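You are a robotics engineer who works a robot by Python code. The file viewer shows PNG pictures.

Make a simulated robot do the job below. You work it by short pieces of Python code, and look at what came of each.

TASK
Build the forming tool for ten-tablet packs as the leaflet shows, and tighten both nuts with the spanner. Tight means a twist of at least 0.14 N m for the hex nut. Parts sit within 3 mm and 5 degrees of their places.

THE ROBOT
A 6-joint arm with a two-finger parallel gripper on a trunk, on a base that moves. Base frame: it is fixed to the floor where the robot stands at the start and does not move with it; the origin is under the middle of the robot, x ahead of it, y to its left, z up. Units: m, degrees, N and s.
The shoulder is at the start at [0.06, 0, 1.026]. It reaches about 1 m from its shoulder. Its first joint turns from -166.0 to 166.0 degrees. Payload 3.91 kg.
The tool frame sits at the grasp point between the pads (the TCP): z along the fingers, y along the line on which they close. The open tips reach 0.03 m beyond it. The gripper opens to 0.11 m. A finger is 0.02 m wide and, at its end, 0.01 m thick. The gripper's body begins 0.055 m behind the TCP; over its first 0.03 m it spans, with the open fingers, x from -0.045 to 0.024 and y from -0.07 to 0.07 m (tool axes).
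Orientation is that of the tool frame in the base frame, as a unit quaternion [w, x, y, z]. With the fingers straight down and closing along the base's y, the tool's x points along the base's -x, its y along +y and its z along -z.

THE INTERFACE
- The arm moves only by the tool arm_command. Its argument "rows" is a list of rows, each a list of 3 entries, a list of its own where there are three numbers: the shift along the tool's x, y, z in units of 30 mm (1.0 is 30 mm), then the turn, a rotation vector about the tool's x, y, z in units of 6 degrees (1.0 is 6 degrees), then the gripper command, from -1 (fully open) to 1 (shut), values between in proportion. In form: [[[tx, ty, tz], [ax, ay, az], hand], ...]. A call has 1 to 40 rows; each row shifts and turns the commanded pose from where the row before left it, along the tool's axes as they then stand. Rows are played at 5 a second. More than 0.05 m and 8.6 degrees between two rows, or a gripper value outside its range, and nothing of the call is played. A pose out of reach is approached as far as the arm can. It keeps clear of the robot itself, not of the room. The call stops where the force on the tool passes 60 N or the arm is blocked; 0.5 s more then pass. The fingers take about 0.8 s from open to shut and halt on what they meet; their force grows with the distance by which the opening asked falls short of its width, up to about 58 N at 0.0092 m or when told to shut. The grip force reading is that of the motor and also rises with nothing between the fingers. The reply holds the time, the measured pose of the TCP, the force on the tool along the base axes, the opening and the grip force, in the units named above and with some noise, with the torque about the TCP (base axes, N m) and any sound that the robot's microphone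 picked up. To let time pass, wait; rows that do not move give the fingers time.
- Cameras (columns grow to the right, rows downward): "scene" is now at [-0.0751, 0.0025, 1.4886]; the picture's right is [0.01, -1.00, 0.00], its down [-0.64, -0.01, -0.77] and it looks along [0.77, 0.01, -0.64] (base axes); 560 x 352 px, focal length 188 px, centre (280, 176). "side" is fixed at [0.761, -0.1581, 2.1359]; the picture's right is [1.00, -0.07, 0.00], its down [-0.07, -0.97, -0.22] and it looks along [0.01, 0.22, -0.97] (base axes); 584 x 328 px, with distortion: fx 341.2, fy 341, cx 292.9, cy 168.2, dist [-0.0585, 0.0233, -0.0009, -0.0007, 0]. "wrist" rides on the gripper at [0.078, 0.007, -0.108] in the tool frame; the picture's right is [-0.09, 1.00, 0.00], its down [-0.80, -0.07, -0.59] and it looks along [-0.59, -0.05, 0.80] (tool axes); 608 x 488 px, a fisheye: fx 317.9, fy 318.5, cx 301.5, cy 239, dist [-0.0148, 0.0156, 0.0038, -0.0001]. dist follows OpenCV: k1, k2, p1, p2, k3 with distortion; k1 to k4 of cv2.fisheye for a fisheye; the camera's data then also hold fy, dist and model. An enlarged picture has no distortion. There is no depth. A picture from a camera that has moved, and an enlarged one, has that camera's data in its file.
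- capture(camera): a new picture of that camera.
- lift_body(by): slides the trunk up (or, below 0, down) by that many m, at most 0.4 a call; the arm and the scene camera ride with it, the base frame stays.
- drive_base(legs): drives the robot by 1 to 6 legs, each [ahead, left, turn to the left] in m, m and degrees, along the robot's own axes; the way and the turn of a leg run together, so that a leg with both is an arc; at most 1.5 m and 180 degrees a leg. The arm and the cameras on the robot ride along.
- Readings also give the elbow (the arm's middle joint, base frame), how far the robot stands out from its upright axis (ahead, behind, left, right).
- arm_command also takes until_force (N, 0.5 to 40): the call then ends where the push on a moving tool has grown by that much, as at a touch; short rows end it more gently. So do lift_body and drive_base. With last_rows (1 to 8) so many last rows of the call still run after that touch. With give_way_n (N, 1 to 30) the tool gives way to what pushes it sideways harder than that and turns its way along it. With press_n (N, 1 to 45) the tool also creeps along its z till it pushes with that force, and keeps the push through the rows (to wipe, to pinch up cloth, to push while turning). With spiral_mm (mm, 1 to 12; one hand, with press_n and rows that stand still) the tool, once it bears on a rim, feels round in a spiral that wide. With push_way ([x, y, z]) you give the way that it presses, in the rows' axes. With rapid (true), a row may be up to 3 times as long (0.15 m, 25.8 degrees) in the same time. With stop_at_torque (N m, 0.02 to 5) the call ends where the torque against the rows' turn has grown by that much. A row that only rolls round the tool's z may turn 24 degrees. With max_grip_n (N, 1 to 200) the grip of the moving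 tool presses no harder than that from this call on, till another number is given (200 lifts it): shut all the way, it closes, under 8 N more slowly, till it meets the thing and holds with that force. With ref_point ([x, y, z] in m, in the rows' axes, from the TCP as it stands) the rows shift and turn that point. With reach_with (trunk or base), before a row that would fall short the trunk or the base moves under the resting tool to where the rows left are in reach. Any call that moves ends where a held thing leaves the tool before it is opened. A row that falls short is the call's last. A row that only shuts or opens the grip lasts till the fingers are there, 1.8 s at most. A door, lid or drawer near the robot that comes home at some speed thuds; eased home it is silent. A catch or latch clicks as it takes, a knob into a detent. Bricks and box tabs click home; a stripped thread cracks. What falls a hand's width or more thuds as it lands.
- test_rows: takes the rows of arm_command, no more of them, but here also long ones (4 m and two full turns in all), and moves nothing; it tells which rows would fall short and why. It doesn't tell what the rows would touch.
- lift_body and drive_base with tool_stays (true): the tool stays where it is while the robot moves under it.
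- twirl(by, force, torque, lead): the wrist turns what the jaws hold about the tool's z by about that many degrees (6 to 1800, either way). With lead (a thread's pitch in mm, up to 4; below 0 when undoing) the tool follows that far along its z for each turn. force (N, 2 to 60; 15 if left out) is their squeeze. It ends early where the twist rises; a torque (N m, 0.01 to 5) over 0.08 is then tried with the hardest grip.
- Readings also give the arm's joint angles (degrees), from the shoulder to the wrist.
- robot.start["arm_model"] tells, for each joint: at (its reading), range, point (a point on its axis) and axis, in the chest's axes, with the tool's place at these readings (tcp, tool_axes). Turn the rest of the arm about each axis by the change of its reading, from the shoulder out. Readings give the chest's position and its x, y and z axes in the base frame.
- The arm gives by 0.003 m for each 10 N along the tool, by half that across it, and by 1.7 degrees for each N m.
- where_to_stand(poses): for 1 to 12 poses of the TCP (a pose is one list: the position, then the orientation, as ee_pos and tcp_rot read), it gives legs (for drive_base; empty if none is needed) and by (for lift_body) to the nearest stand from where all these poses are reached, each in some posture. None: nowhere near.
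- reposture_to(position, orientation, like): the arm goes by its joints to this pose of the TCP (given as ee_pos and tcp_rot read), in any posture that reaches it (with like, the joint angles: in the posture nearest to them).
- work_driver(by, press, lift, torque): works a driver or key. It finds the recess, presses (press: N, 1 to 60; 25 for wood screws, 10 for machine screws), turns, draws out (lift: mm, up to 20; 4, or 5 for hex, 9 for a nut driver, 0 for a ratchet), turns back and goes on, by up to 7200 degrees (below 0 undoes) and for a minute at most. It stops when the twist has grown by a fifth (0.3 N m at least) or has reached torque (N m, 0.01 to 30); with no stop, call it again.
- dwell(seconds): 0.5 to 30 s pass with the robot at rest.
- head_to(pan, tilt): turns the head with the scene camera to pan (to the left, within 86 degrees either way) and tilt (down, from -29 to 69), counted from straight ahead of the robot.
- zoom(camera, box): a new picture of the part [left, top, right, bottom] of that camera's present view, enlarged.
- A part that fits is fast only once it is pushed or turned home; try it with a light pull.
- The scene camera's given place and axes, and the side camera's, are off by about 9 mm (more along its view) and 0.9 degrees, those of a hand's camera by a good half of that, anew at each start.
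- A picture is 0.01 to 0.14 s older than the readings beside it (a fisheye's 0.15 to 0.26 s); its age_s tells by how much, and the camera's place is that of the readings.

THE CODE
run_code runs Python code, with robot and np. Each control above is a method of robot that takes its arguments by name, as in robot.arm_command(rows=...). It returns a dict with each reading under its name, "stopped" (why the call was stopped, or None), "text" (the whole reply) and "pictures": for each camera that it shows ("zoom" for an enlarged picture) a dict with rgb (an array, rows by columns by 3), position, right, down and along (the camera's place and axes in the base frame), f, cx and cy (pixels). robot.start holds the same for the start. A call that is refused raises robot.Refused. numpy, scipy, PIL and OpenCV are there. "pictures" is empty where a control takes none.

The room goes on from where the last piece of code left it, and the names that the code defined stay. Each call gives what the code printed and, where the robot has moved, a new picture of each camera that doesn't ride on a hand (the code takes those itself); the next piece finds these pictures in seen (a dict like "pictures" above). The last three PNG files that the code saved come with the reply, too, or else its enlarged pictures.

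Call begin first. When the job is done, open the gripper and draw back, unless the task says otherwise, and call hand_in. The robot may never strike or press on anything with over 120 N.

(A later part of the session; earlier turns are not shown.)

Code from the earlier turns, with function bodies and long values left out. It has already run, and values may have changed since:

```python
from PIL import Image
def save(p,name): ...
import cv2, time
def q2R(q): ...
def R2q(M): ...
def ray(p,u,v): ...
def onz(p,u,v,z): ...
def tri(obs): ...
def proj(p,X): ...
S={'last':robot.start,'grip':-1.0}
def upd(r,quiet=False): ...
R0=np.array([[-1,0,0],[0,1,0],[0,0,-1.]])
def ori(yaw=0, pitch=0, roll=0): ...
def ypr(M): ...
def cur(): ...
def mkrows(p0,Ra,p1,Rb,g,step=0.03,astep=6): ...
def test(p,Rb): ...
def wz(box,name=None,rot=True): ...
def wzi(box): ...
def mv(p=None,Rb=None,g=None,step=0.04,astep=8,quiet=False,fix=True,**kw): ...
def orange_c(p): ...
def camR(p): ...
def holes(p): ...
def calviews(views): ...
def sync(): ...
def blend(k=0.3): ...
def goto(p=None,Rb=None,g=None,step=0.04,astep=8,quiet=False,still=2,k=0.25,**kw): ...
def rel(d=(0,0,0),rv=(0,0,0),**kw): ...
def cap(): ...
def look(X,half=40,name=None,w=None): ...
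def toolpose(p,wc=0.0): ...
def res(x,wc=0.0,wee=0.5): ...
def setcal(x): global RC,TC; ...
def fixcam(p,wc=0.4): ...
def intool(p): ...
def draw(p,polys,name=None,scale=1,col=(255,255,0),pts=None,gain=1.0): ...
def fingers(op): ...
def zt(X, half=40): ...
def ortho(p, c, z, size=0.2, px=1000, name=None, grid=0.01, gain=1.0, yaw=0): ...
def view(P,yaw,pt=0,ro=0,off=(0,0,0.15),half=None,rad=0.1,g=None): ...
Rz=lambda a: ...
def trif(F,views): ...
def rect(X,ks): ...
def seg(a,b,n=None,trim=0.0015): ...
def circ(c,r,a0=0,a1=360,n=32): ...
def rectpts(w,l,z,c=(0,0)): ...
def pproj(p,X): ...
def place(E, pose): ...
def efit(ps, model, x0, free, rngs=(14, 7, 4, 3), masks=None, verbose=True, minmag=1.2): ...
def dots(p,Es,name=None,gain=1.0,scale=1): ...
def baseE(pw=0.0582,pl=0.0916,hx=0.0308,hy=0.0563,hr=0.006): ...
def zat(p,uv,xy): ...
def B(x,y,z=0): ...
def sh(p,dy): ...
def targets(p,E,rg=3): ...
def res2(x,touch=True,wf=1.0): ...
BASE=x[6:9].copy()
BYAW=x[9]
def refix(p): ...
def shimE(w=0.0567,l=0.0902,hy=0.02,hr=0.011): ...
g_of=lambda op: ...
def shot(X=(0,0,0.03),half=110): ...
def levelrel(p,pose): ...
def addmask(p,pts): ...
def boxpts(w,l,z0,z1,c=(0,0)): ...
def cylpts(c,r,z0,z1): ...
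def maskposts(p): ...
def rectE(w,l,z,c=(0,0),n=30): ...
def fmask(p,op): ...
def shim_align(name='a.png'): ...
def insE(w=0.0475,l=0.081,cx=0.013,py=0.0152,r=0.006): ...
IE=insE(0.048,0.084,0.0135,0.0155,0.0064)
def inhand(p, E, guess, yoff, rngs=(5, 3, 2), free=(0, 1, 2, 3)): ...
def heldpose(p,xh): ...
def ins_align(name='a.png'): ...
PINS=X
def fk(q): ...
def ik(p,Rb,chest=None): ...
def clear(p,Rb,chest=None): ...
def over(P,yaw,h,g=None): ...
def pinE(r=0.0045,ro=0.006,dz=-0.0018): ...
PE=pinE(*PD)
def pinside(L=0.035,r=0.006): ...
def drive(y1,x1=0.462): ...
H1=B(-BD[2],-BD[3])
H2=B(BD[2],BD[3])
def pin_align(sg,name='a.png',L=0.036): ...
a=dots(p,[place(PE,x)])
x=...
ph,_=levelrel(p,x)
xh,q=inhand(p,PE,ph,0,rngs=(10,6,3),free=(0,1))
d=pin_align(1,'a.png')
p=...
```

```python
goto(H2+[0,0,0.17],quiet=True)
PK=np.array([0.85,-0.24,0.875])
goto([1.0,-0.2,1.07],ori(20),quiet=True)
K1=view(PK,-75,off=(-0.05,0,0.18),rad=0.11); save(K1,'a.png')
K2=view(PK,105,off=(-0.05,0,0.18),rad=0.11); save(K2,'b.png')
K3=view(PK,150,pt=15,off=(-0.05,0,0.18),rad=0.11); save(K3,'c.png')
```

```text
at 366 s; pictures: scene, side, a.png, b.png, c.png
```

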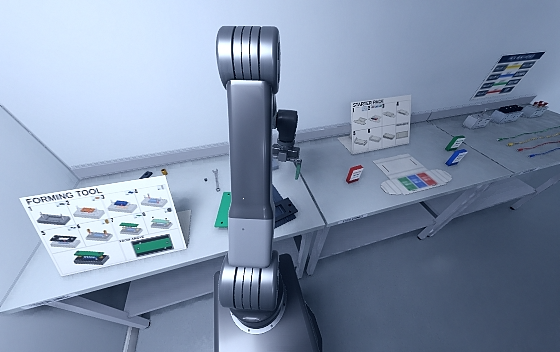

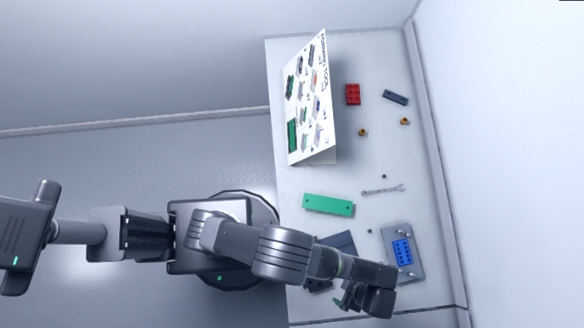

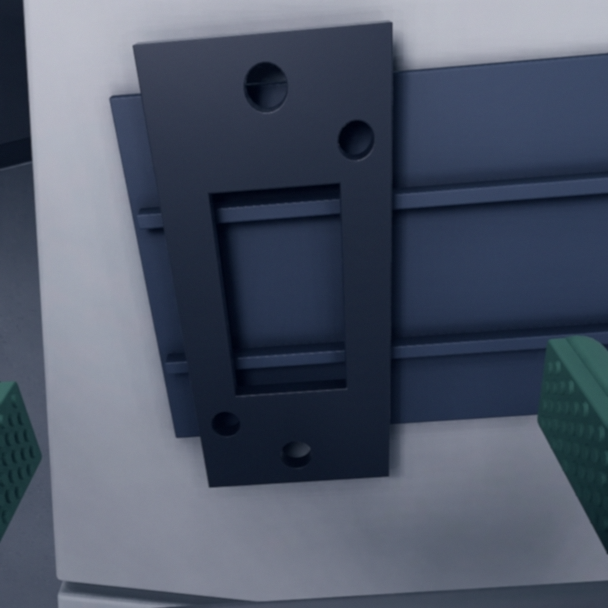

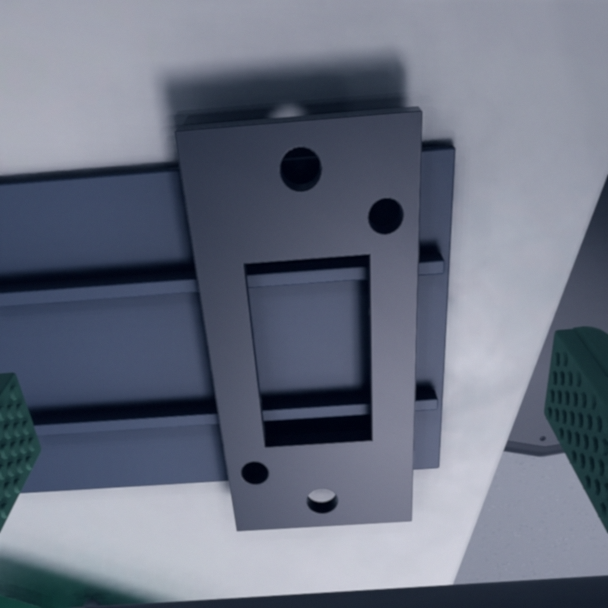

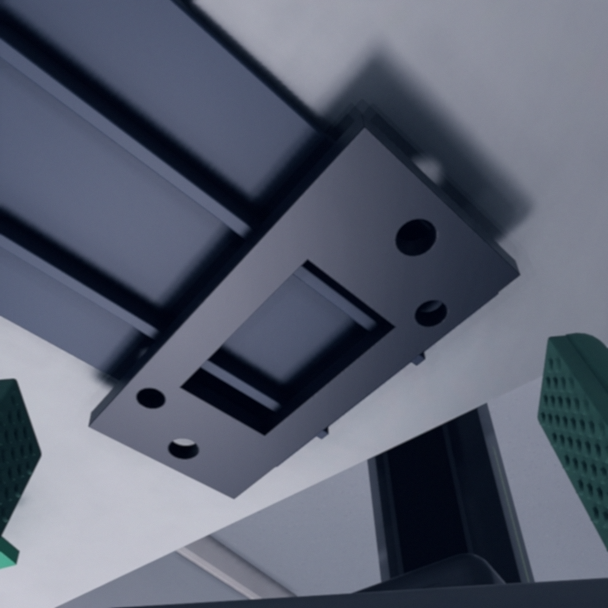

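```python
X=trif({'a':[(209,487),(422,111),(520,274)],'b':[(134,46),(412,521),(234,499)],'c':[(392,22),(238,531),(88,426)],'d':[(389,476),(176,132),(365,126)],
'A':[(235,396),(370,254),(396,326)],'B':[(209,193),(373,440),(265,435)],'C':[(340,183),(266,447),(180,386)],'D':[(347,389),(244,264),(307,260)],
'q1':[(296,454),(301,169),(416,237)],'q2':[(266,87),(322,501),(183,449)],'r1':[(226,423),(386,216),(431,313)],'r2':[(355,139),(255,473),(151,398)]},(K1,K2,K3))
KC,KY=rect(X,'abcd'); rect(X,'ABCD')
for k in ('q1','q2','r1','r2'): print(k,Rz(-KY)@(X[k]-KC)*1000)
def kE(w=0.087,l=0.19,ww=0.05,wl=0.086,qy=0.076,qr=0.008,hx=0.031,hy=0.057,hr=0.0065):
    return np.vstack([rectE(w,l,0),rectE(ww,wl,0,n=20),circ((0,qy,0),qr),circ((0,-qy,0),qr),circ((hx,hy,0),hr),circ((-hx,-hy,0),hr)])
for p in (K1,K2,K3):
    p['mask']=fmask(p,0.11)
    xk=efit(p,lambda x:place(kE(*x[4:]),x[:4]),[*KC,KY,np.linalg.norm(X['a']-X['d']),np.linalg.norm(X['a']-X['b']),0.05,0.086,0.076,0.008,0.031,0.057,0.0065],[0,1,3,4,5,6,7,8,9,10,11,12],rngs=(6,4,2))
print(zat(K3,(363,110),X['d']),zat(K3,(89,415),X['c']))
dots(K3,[place(kE(*xk[4:]),xk[:4])],'a.png',gain=1.5,scale=1.5)
```

```text
a [ 0.8221 -0.3266  0.876 ] [0.0012, 0.0003, 0.0009]
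b [ 0.7773 -0.1498  0.8766] [0.0012, 0.0009, 0.0003]
c [ 0.8611 -0.128   0.876 ] [0.0009, 0.0008, 0.0002]
d [ 0.9063 -0.3051  0.8759] [0.0013, 0.0003, 0.0011]
A [ 0.8282 -0.275   0.8762] [0.001, 0.0002, 0.0008]
B [ 0.8072 -0.1921  0.8761] [0.0012, 0.0007, 0.0006]
C [ 0.8549 -0.1799  0.8759] [0.001, 0.0007, 0.0004]
D [ 0.8761 -0.2626  0.8768] [0.0011, 0.0004, 0.0007]
q1 [ 0.8602 -0.3006  0.876 ] [0.0012, 0.0002, 0.001]
q2 [ 0.8231 -0.1539  0.8764] [0.0009, 0.0005, 0.0004]
r1 [ 0.8257 -0.2898  0.8759] [0.0013, 0.0004, 0.001]
r2 [ 0.8573 -0.1645  0.876 ] [0.0007, 0.0002, 0.0005]
centre [ 0.8417 -0.2274  0.8761] yaw 14.264569736737442 14.44716341001155 len 0.18262632797055076 wid 0.08676067932260262
centre [ 0.8416 -0.2274  0.8763] yaw 14.324246626241063 14.440561373179932 len 0.0854429536444325 wid 0.049379586425023186
q1 [ -0.0673 -75.5364  -0.1765]
q2 [ 0.0836 75.7886  0.2472]
r1 [-30.8939 -56.5541  -0.1845]
r2 [30.6292 57.1138 -0.1556]
fit [ 0.8424 -0.2266  0.8761 14.34    0.0873  0.1822  0.0476  0.0846  0.0753
  0.0074  0.0309  0.0565  0.0062] n 326 med px 0.22 inl 0.95
fit [ 0.8417 -0.2274  0.8761 14.3886  0.0872  0.1828  0.0494  0.0851  0.0756
  0.0074  0.0309  0.0567  0.0063] n 328 med px 0.18 inl 0.99
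fit [ 0.841  -0.2275  0.8761 14.0306  0.0877  0.1829  0.0493  0.0851  0.0756
  0.0073  0.0309  0.0569  0.0062] n 328 med px 0.19 inl 0.98
[ 0.9058 -0.3064  0.8656] [ 0.8615 -0.1277  0.8687]
at 366 s; pictures: a.png
```

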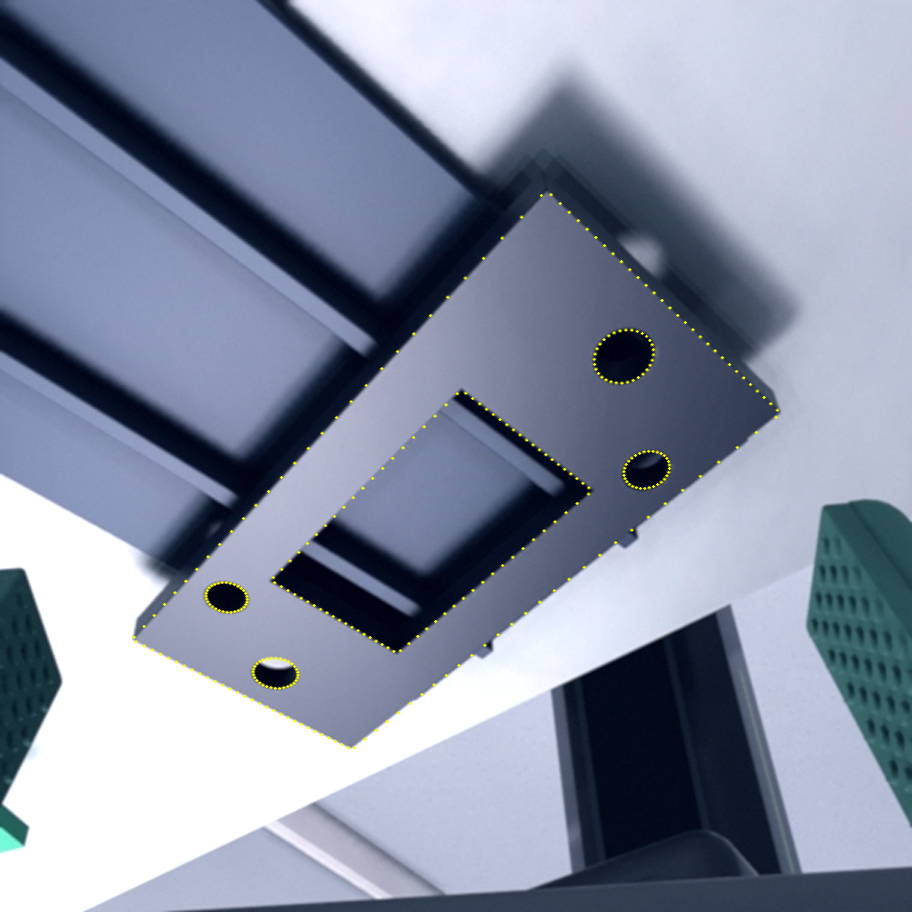

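```python
KY=14.37; KE=kE(0.0872,0.1828,0.0494,0.0852,0.0756,0.0074,0.0309,0.0567,0.0063)
goto(KC+[0,0,0.14],ori(60),quiet=True)
goto(KC+[0,0,0.10],ori(KY-90),g=-1,quiet=True)
goto(KC+[0,0,0.045],quiet=True)
p=shot((0.02,0,0.04),150); x=efit(p,lambda x:place(KE,x),[*KC,KY],[0,1,2,3],rngs=(6,4,2)); print(levelrel(p,x))
d=x[:3]-p['tool'][0]
rel((d[0],d[1],d[2]+0.0215),step=0.008)
p=shot((0.02,0,0.025),160); x=efit(p,lambda x:place(KE,x),[*KC,KY],[0,1,2,3],rngs=(6,4,2)); print(levelrel(p,x)); dots(p,[place(KE,x)],'a.png',gain=1.5,scale=1.5)
```

```text
fit [ 0.8417 -0.2273  0.876  14.26  ] n 279 med px 0.35 inl 0.92
(array([0.001 , 0.0007, 0.0444]), np.float64(89.96496555810813))
t 374.6 pos [0.8426, -0.2273, 0.8986] ypr [-75.8  -0.1   0.1] F [0.8, -0.3, 0.3] M [-0.04, 0.0, 0.01] open 0.11 gf 0.1 stop None
    ['mean force: [-0.29, 0.08, -0.18]', "joints allow a turn about the tool's z of: [100.0, -240.0]"]
fit [ 0.841  -0.2271  0.8759 14.3285] n 235 med px 0.44 inl 0.92
(array([-0.0001, -0.0015,  0.0225]), np.float64(89.97523805840228))
at 375 s; pictures: scene, side, a.png
```

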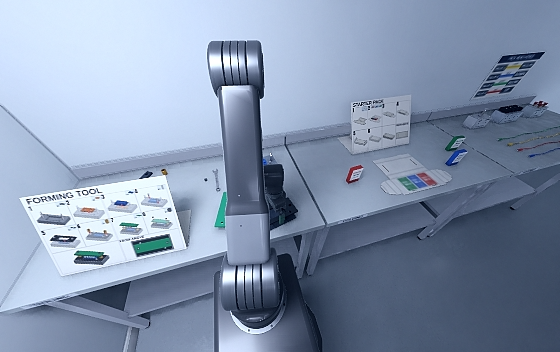

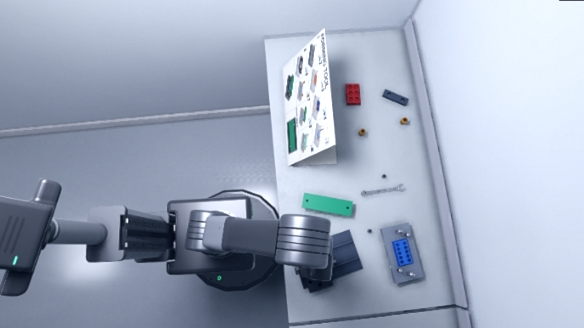

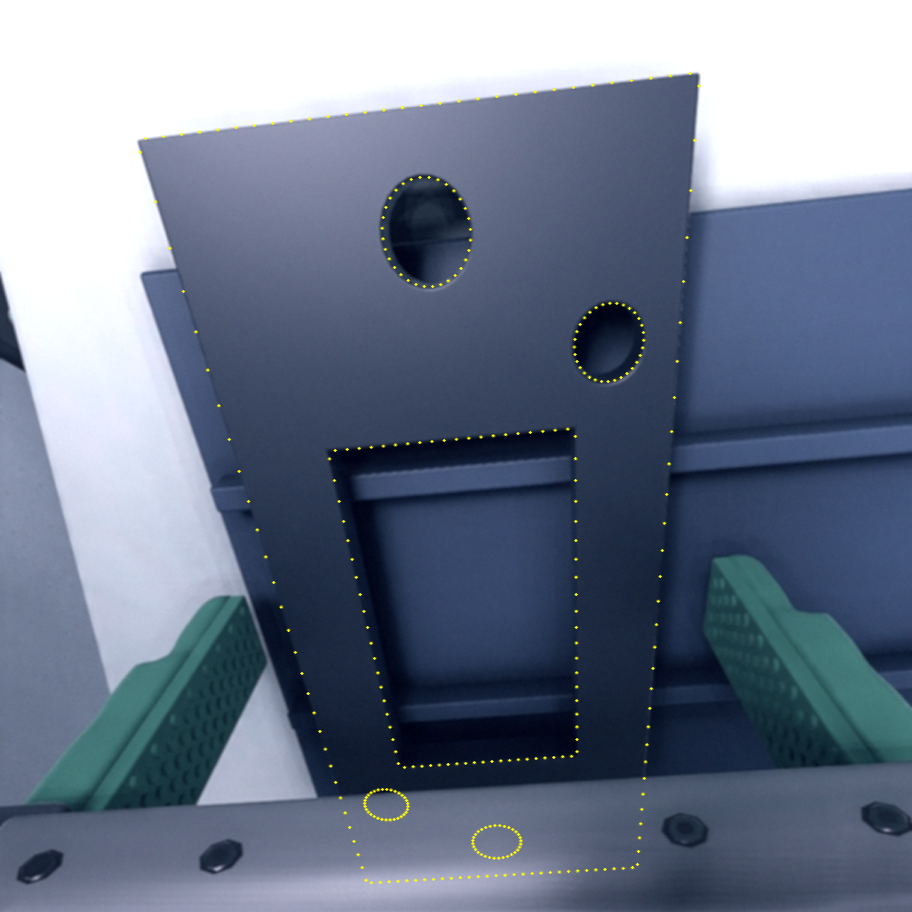

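```python
rel((-0.0012,-0.0003,-0.0012),quiet=True)
goto(g=g_of(0.094),still=3,quiet=True)
goto(g=1,still=8,max_grip_n=45)
rel((0,0,0.008),step=0.004)
p=shot((0.02,0,0.025),160); xh,q=inhand(p,KE,(0,0,0.0215),90,rngs=(6,4,2),free=(0,1,2,3,4,5)); xh,q=inhand(p,KE,R0.T@xh[:3],xh[3],rngs=(3,2)); dots(q,[place(KE,xh)],'a.png',gain=1.5)
```

```text
t 380.1 pos [0.8416, -0.2272, 0.8968] ypr [-75.8   0.    0.2] F [0.0, 0.0, -0.9] M [-0.03, -0.11, -0.03] open 0.0876 gf 40.0 stop None
    ['mean force: [-0.09, -0.01, 0.79]', "joints allow a turn about the tool's z of: [110.0, -240.0]"]
t 381.2 pos [0.8424, -0.2268, 0.9075] ypr [-75.8  -0.1   0.1] F [-0.2, -0.5, -3.2] M [0.02, 0.02, -0.05] open 0.0876 gf 39.3 stop None
    ['mean force: [0.04, -0.2, -2.98]', "joints allow a turn about the tool's z of: [100.0, -240.0]"]
fit [-0.     -0.0002 -0.0216 89.9079  0.2933  0.2185] n 223 med px 0.35 inl 0.93
fit [-0.0001 -0.0001 -0.0216 89.8854  0.      0.    ] n 223 med px 0.42 inl 0.91
at 381 s; pictures: scene, side, a.png
```

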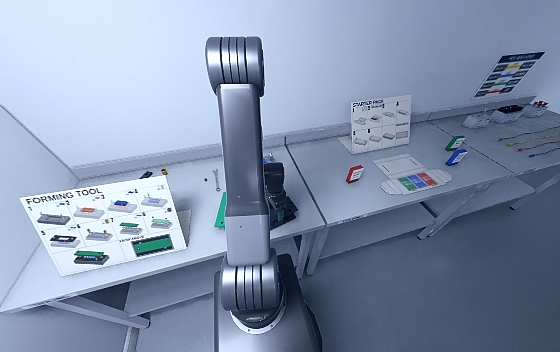

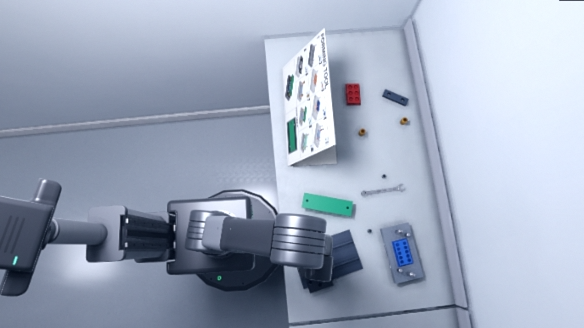

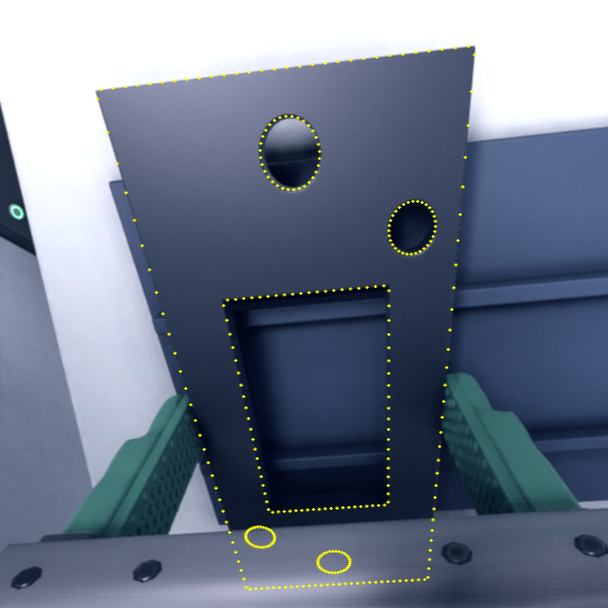

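```python
rel((0,0,0.11),step=0.025,quiet=True)
goto(B(0,0,0.135),ori(BYAW-xh[3]),step=0.03,quiet=True)
goto(B(0,0,0.103),step=0.015)
def studE(): return np.vstack([circ((0,s_*0.0757,0.0612),0.003,n=16) for s_ in (-1,1)])
def plate_align(name='a.png',fit=True):
    p=shot((0.025,0,0.025),150); xs_=heldpose(p,xh)
    # visible only through the window: mask everything else
    m=np.ones_like(p['mask']); w1=np.zeros_like(m); w2=np.zeros_like(m)
    for w_,z in ((w1,0),(w2,-0.0105)):
        cv2.fillConvexPoly(w_,np.round(pproj(p,place(np.hstack([np.array(rectpts(0.0494,0.0852,z))[:4],np.zeros((4,3))]),xs_)[:,:3])).astype(np.int32),1)
    p['mask']=((1-w1*w2)|p['mask']).astype(np.uint8)
    M=IE+[-0.0004,0.0001,0.0098,0,0,0]
    xb=efit(p,lambda x:place(M,x),[*BASE,BYAW],[0,1,2,3],rngs=(8,4,2))
    dots(p,[place(KE,xs_),place(np.vstack([M,studE()]),xb)],name,scale=1.5,gain=1.5)
    d=xb[:4]-xs_[:4]; print('base-part',d[:3]*1000,d[3]); return d
d=plate_align()
```

```text
t 387.2 pos [1.1701, -0.2098, 0.9816] ypr [-81.7   0.1  -0.3] F [-0.3, 0.1, -3.5] M [0.0, 0.05, 0.0] open 0.0876 gf 39.9 stop None
    ['mean force: [-0.02, -0.25, -3.41]', "joints allow a turn about the tool's z of: [90.0, -250.0]"]
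fit [ 1.1679 -0.2087  0.8804  8.3251] n 233 med px 0.26 inl 1.0
base-part [ -1.4515   1.0908 -80.8361] 0.130483337154784
at 387 s; pictures: scene, side, a.png
```

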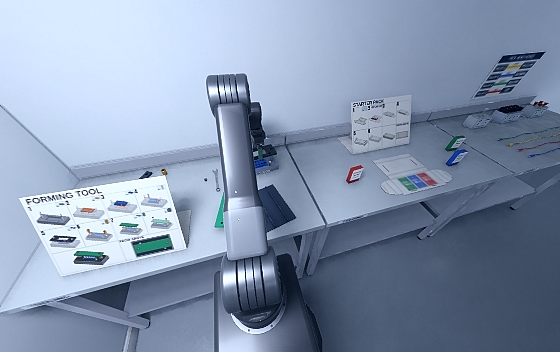

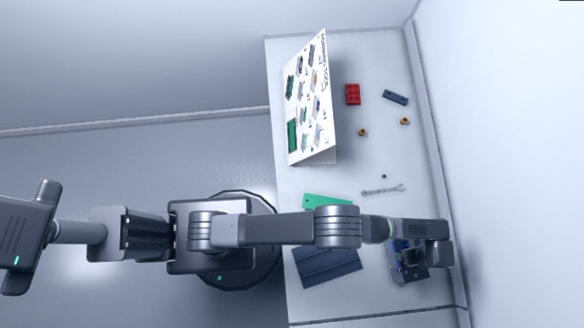

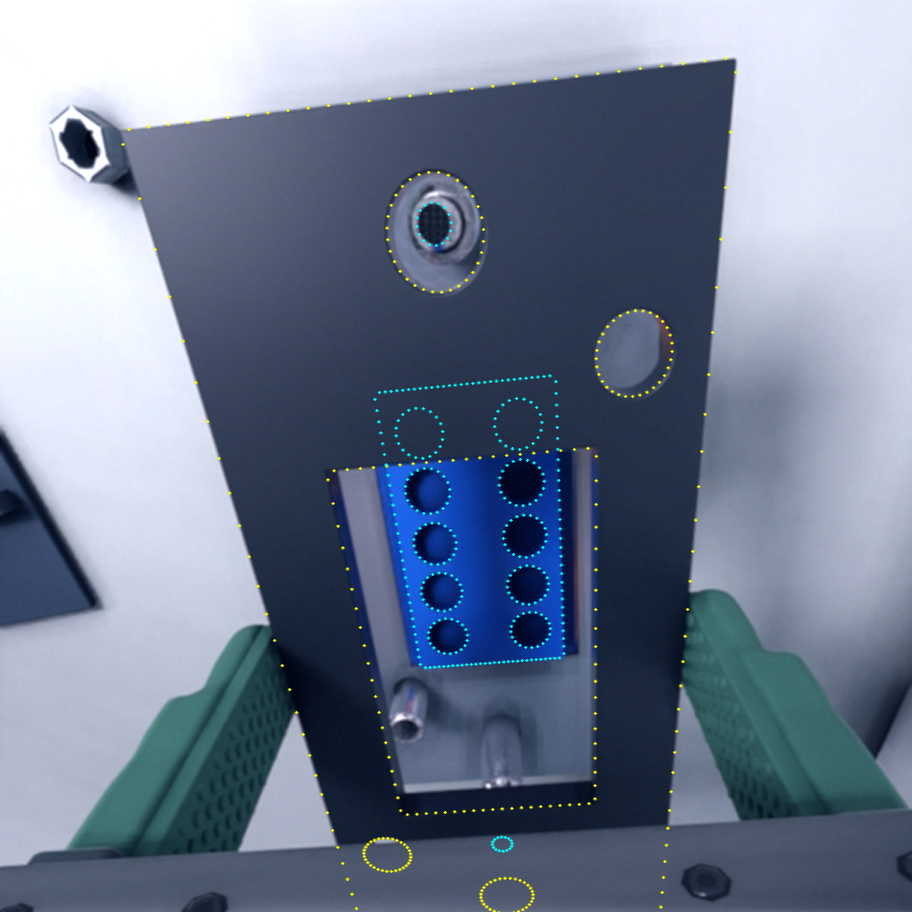

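```python
rel((d[0],d[1],0),(0,0,d[3]),quiet=True)
r=rel((0,0,-0.031),step=0.004,until_force=4)
for i in range(4):
    d=plate_align()
    if np.abs(d[:2]).max()<0.0005 and abs(d[3])<0.25: break
    rel((d[0]*0.7,d[1]*0.7,0),(0,0,d[3]*0.7),quiet=True)
```

```text
t 390.0 pos [1.1685, -0.2094, 0.9526] ypr [-81.7   0.1  -0.2] F [-0.6, 0.7, -2.1] M [-0.01, -0.01, 0.0] open 0.0876 gf 39.0 stop None
    ['mean force: [0.25, 0.1, -3.04]', "joints allow a turn about the tool's z of: [90.0, -250.0]"]
fit [ 1.1676 -0.2092  0.8801  8.3901] n 260 med px 0.24 inl 0.99
base-part [ -0.0143  -0.2087 -50.4589] 0.2053336176344338
at 390 s; pictures: scene, side, a.png
```

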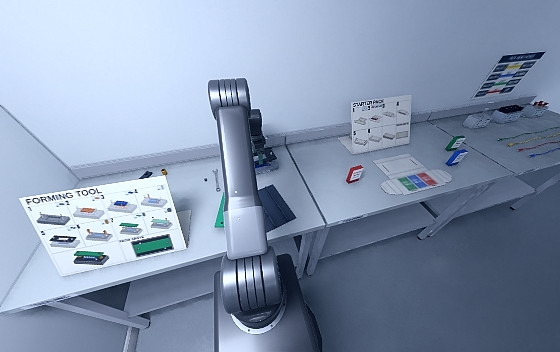

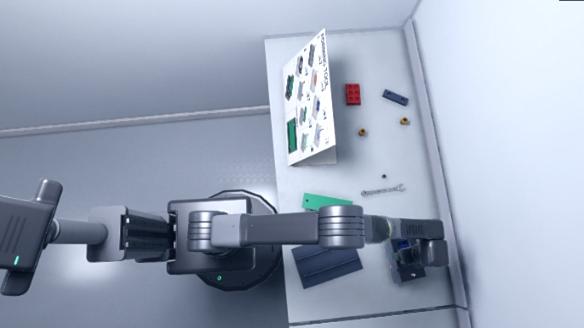

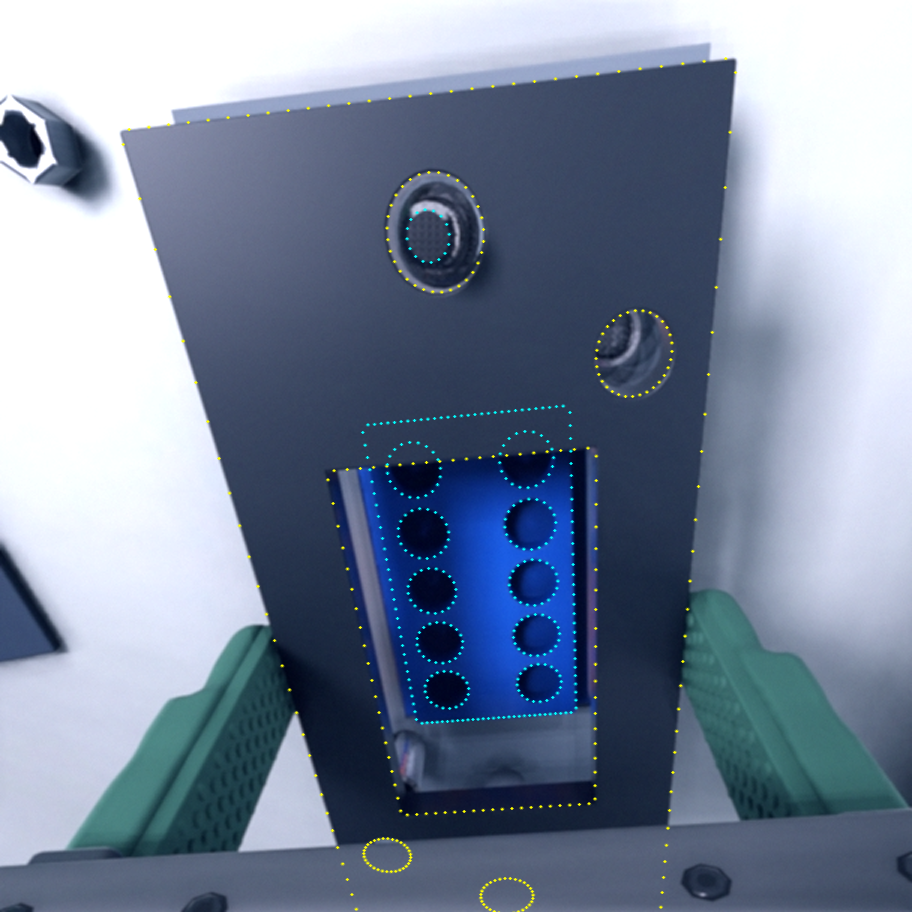

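```python
r=rel((0,0,-0.044),(0,0,0.15),step=0.002,still=0,until_force=8)
d=plate_align()
```

```text
t 395.2 pos [1.168, -0.2087, 0.913] ypr [-81.2   0.1  -0.2] F [-0.9, -0.4, -2.4] M [0.08, 0.0, -0.1] open 0.0876 gf 39.4 stop stopped in row 23: the force on the tool changed by as much as was asked; the commanded pose now lies on the row's line, as far along as the tool got
    ["joints allow a turn about the tool's z of: [90.0, -250.0]", "stopped in row 23: the force on the tool changed by as much as was asked; the commanded pose now lies on the row's line, as far along as the tool got"]
fit [ 1.1678 -0.2091  0.881   8.3692] n 182 med px 0.15 inl 1.0
base-part [ -0.0812  -0.4789 -10.6059] -0.15431957371630745
at 395 s; pictures: scene, side, a.png
```

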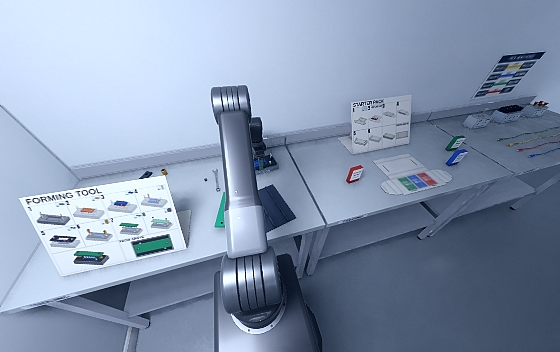

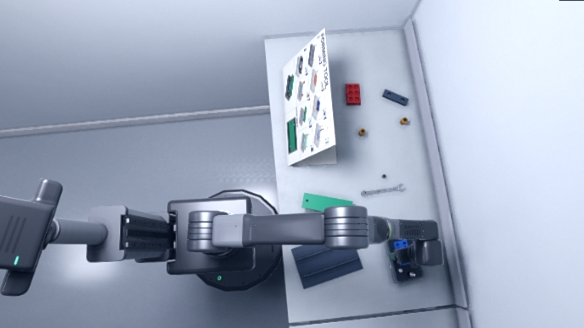

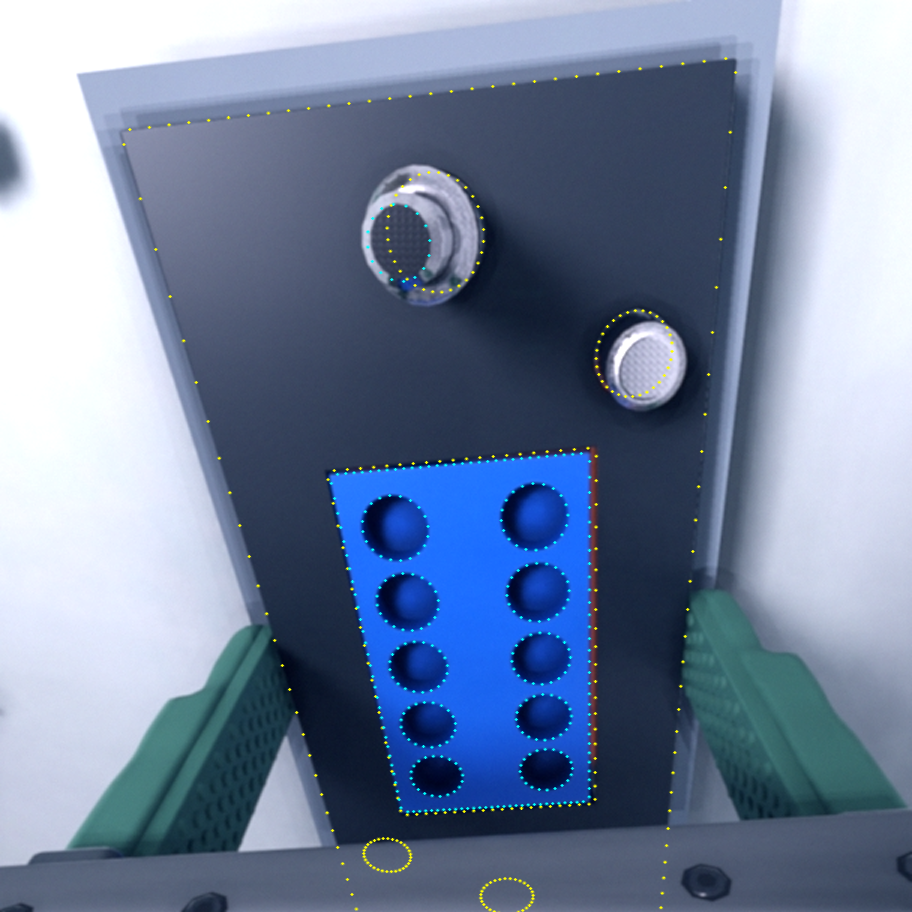

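```python
goto(g=g_of(0.10),still=5)
rel((0,0,0.10),step=0.02,quiet=True)
p=shot((0.0,0,0.12),100); save(p,'a.png')
goto(B(0,0,0.21),g=-1,quiet=True)
goto([1.17,-0.07,1.1],ori(-45),quiet=True)
drive(0.27,0.465)
UA=np.array([1.07,0.265,0.88]); UB=np.array([1.245,0.30,0.88])
for U in (UA,UB): print(clear(U+[0,0,0.018],ori(-90)))
PU=np.array([1.16,0.28,0.87])
for y,pt in [(-80,10),(100,10)]:
    Rb=ori(y,pt); print(clear(PU-Rb@np.array([-0.04,0,0.16]),Rb))
```

```text
t 396.9 pos [1.1681, -0.2088, 0.913] ypr [-81.2   0.2   0.1] F [-1.0, 0.7, 0.0] M [0.0, 0.0, 0.0] open 0.0994 gf 0.0 stop None
    ['mean force: [-0.06, 0.13, -0.52]', "joints allow a turn about the tool's z of: [90.0, -250.0]"]
t 404.6 pos [1.1715, 0.2999, 1.1001] ypr [-44.6  -0.    0. ] F [0.1, 0.6, 0.0] M [0.01, 0.02, -0.03] open 0.1096 gf 0.2 stop None
[0.4633, 0.2659, 0.3]
(array([-7., 57.,  0., 80., -0., 43., 97.]), np.float64(0.0), 'upper', np.float64(0.252), 'fore', np.float64(0.097), 'hand', np.float64(0.155))
(array([-8., 75., -0., 37., -0., 68., 98.]), np.float64(0.0), 'upper', np.float64(0.146), 'fore', np.float64(0.1), 'hand', np.float64(0.329))
(array([-17.,  54.,   0.,  62., -11.,  65., 101.]), np.float64(0.0), 'upper', np.float64(0.271), 'fore', np.float64(0.179), 'hand', np.float64(0.229))
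(array([   2.,   57.,   -0.,   52.,   10.,   74., -105.]), np.float64(0.0), 'upper', np.float64(0.248), 'fore', np.float64(0.19), 'hand', np.float64(0.259))
at 405 s; pictures: scene, side, a.png
```

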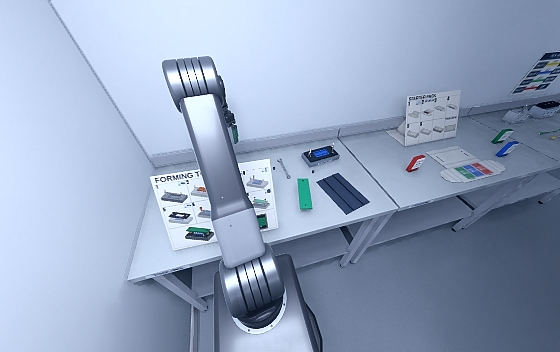

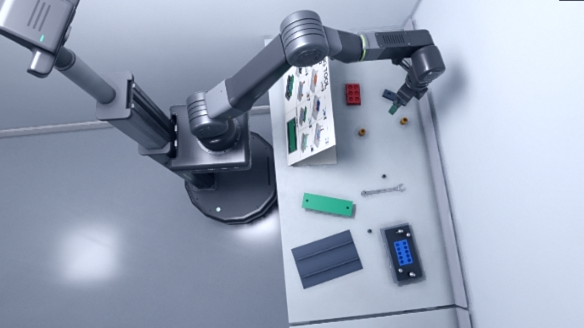

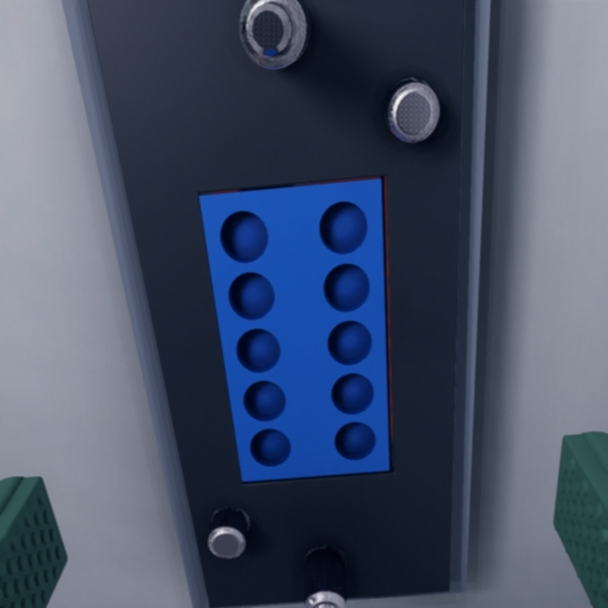

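```python
def view2(P,yaw,pt,off,targets,half=40):
    Rb=ori(yaw,pt); goto(np.array(P)-Rb@np.array(off),Rb,quiet=True); w=cap()
    return [fixcam(look(T,half,None,w)) for T in targets]
V1=view2(PU,-80,10,(-0.02,0,0.18),[UA-[0,0,0.01],UB-[0,0,0.01]])
goto([1.16,0.28,1.08],ori(10),quiet=True)
V2=view2(PU,100,10,(-0.02,0,0.18),[UA-[0,0,0.01],UB-[0,0,0.01]])
Image.fromarray(np.vstack([np.hstack([p['rgb'] for p in V]) for V in (V1,V2)]).astype(np.uint8)).save('a.png')
```

```text
at 412 s; pictures: scene, side, a.png
```

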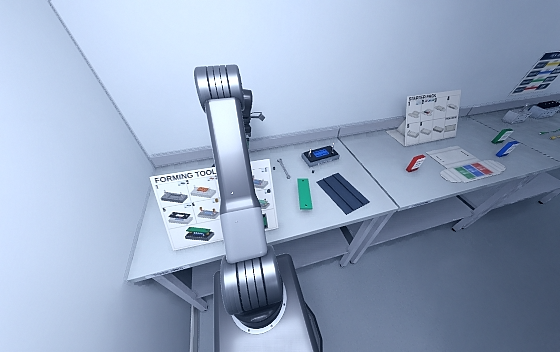

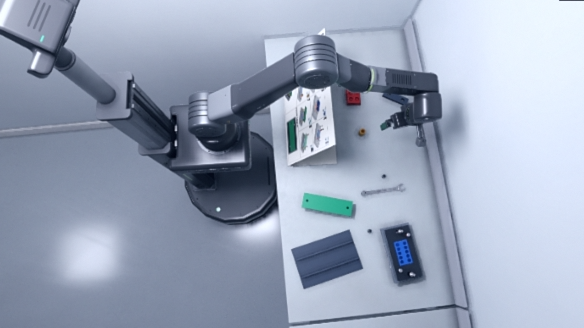

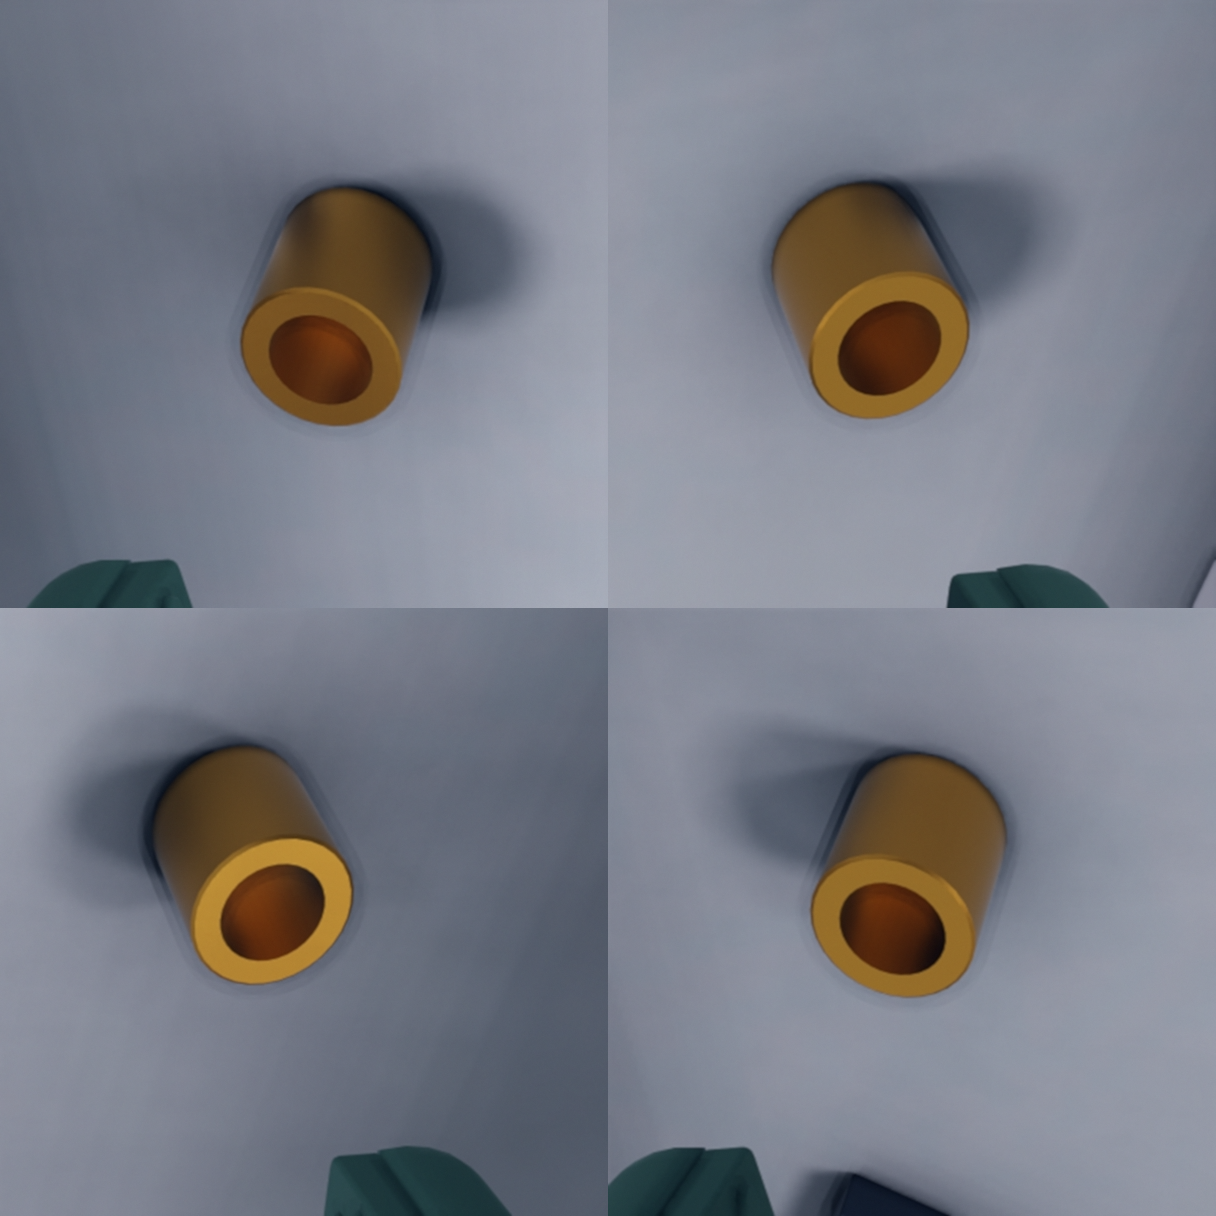

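```python
UA,e=tri([(V1[0],321,359),(V2[0],273,304)]); UB,e2=tri([(V1[1],282,347),(V2[1],285,320)]); print(UA,e,UB,e2)
def uE(ri=0.0075,ro=0.0115): return np.vstack([circ((0,0,0),ri),circ((0,0,-0.0003),ro)])
for p,U in [(V1[0],UA),(V2[0],UA),(V1[1],UB),(V2[1],UB)]:
    x=efit(p,lambda x:place(uE(*x[4:]),x[:4]),[*U,0,0.0075,0.0115],[0,1,4,5],rngs=(8,4,2))
UE=uE(*x[4:])
xx=efit(V1[1],lambda x:place(circ((0,0,0),x[4],40,140),x[:4]),[*UB[:2],0.851,0,x[5]],[2],rngs=(8,4))
goto([1.18,0.28,1.05],ori(10),quiet=True)
over(UB,-20,0.10,g_of(0.045)); over(UB,-20,0.045)
def grab_round(U,E,depth,half=50):
    p=shot((0,0,0.045),half)
    x=efit(p,lambda x:place(E,x),[*U,0],[0,1],rngs=(25,12,6,3)); a=dots(p,[place(E,x)]); print(levelrel(p,x))
    d=x[:3]-p['tool'][0]
    if np.abs(d[:2]).max()<0.004:
        rel((d[0],d[1],0),quiet=True); rel((0,0,d[2]+depth),step=0.008)
        p=shot((0,0,0.02),half)
        x=efit(p,lambda x:place(E,x),x[:4],[0,1],rngs=(20,10,6,3)); print(levelrel(p,x))
    Image.fromarray(np.hstack([a,dots(p,[place(E,x)])])).save('a.png'); return levelrel(p,x)[0]
ph=grab_round(UB,UE,0.014)
```

```text
[1.0726 0.2603 0.881 ] [0.0003, 0.0003] [1.2461 0.2976 0.8811] [0.0004, 0.0004]
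fit [1.0729 0.2603 0.881  0.     0.0073 0.0114] n 64 med px 0.43 inl 1.0
fit [1.0723 0.2605 0.881  0.     0.0073 0.011 ] n 64 med px 0.36 inl 1.0
fit [1.2464 0.2973 0.8811 0.     0.0073 0.0114] n 64 med px 0.36 inl 1.0
fit [1.2459 0.2976 0.8811 0.     0.0073 0.0114] n 64 med px 0.33 inl 0.98
fit [1.2461 0.2976 0.852  0.     0.0114] n 32 med px 1.03 inl 0.56
fit [1.2462 0.2984 0.8811 0.    ] n 64 med px 0.57 inl 0.97
(array([0.0001, 0.0017, 0.0455]), np.float64(20.2243544173636))
t 420.3 pos [1.2465, 0.2987, 0.8927] ypr [-20.3  -0.1  -0.4] F [-0.8, -0.3, 0.3] M [-0.02, 0.03, 0.0] open 0.0449 gf 0.1 stop None
    ['mean force: [-0.12, -0.16, -0.12]', "joints allow a turn about the tool's z of: [140.0, -200.0]"]
fit [1.2465 0.2978 0.8811 0.    ] n 64 med px 0.47 inl 1.0
(array([-0.0005, -0.0007,  0.0125]), np.float64(20.18057500207567))
at 420 s; pictures: scene, side, a.png
```

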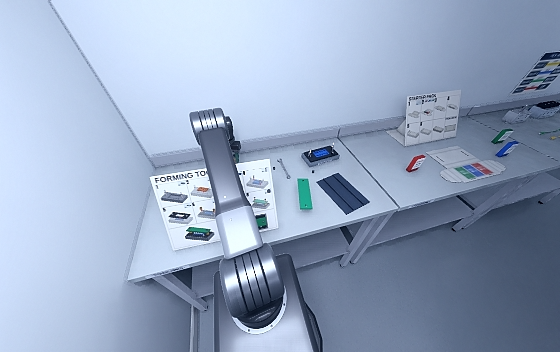

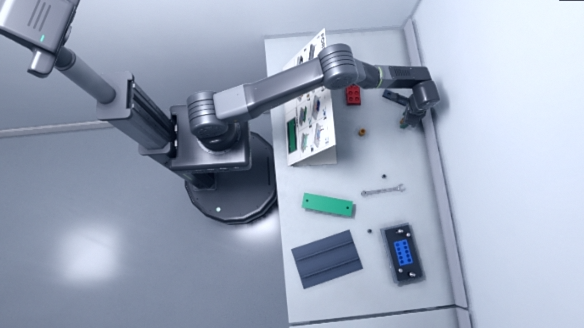

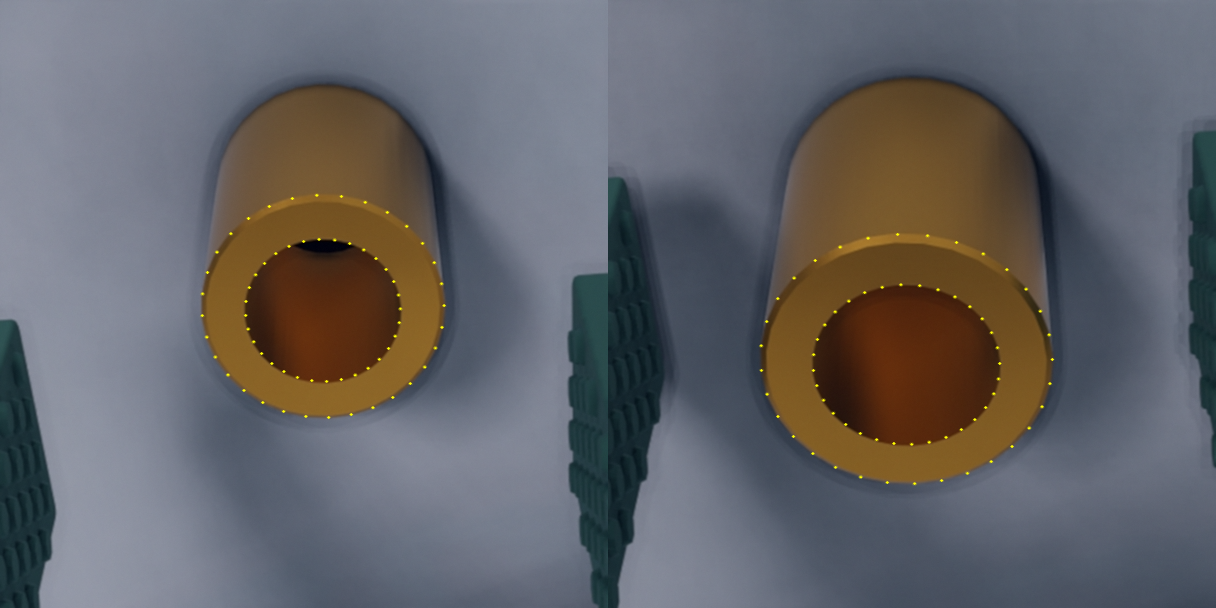

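```python
goto(g=g_of(0.03),still=3,quiet=True)
goto(g=1,still=8,max_grip_n=25)
r=rel((0,0,0.04),step=0.01)
p=shot((0,0,0.025),50)
def uside(): return np.vstack([UE,circ((0,0,-0.03),0.0114)])
xh,q=inhand(p,UE,ph,0,rngs=(10,6,3),free=(0,1)); dots(q,[place(uside(),xh)],'b.png')
goto([1.17,0.29,1.1],ori(-45),step=0.03,quiet=True)
drive(-0.10)
Q1=B(0,-0.0757); Q2=B(0,0.0757)
goto(Q1+[0,0,0.17],ori(BYAW-75),quiet=True)
goto(Q1+[0,0,0.0612+0.03+0.0125+0.008],step=0.02)
TOP=np.vstack([IE+[-0.0004,0.0001,0.0098,0,0,0]])
def bush_align(sg,name='a.png'):
    p=shot((0.02,0,0.075),85); xs_=heldpose(p,xh)
    addmask(p,place(cylpts((0,0),0.012,-0.03,0),xs_)[:,:3]); maskposts(p)
    xb=efit(p,lambda x:place(TOP,x),[*BASE,BYAW],[0,1,2,3],rngs=(14,8,4,2))
    h=xb[:3]+Rz(xb[3])@np.array([0,sg*0.0757,0])
    dots(p,[place(uside(),xs_),place(np.vstack([TOP,studE(),circ((0,sg*0.0757,0.0105),0.0073)]),xb)],name,scale=1.5,gain=1.3)
    t,Rt=p['tool']; bot=t+Rt@(R0.T@xh[:3]+[0,0,0.03]); d=h-bot; print('post foot - bush bottom',d*1000); return d
d=bush_align(-1)
```

```text
t 424.7 pos [1.2457, 0.2985, 0.8929] ypr [-20.1   0.2  -0.1] F [0.9, -0.2, -0.5] M [-0.02, 0.02, 0.02] open 0.0219 gf 22.2 stop None
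    ['mean force: [-0.11, -0.05, -0.13]', "joints allow a turn about the tool's z of: [140.0, -200.0]"]
t 426.2 pos [1.2462, 0.2996, 0.9325] ypr [-20.1   0.2  -0.1] F [-0.1, 0.4, -0.3] M [0.01, 0.0, 0.01] open 0.0219 gf 22.2 stop None
    ['mean force: [-0.08, -0.23, -0.26]', "joints allow a turn about the tool's z of: [140.0, -200.0]"]
fit [ 0.0002  0.     -0.0125  0.      0.      0.    ] n 51 med px 0.69 inl 0.96
t 431.0 pos [1.171, -0.0681, 1.099] ypr [-44.6   0.1   0.1] F [0.6, 0.6, -0.9] M [0.0, 0.01, 0.0] open 0.0217 gf 22.1 stop None
[0.4629, -0.0987, 1.0]
t 435.2 pos [1.1782, -0.2824, 0.992] ypr [-66.3  -0.2  -0.1] F [-0.6, -0.3, 0.4] M [-0.01, 0.0, 0.0] open 0.0217 gf 22.5 stop None
    ['mean force: [0.4, 0.01, -0.92]', "joints allow a turn about the tool's z of: [110.0, -220.0]"]
fit [ 1.168  -0.21    0.8812  8.487 ] n 163 med px 0.18 inl 1.0
post foot - bush bottom [  0.3574  -1.9869 -68.5382]
at 435 s; pictures: scene, side, b.png, a.png
```

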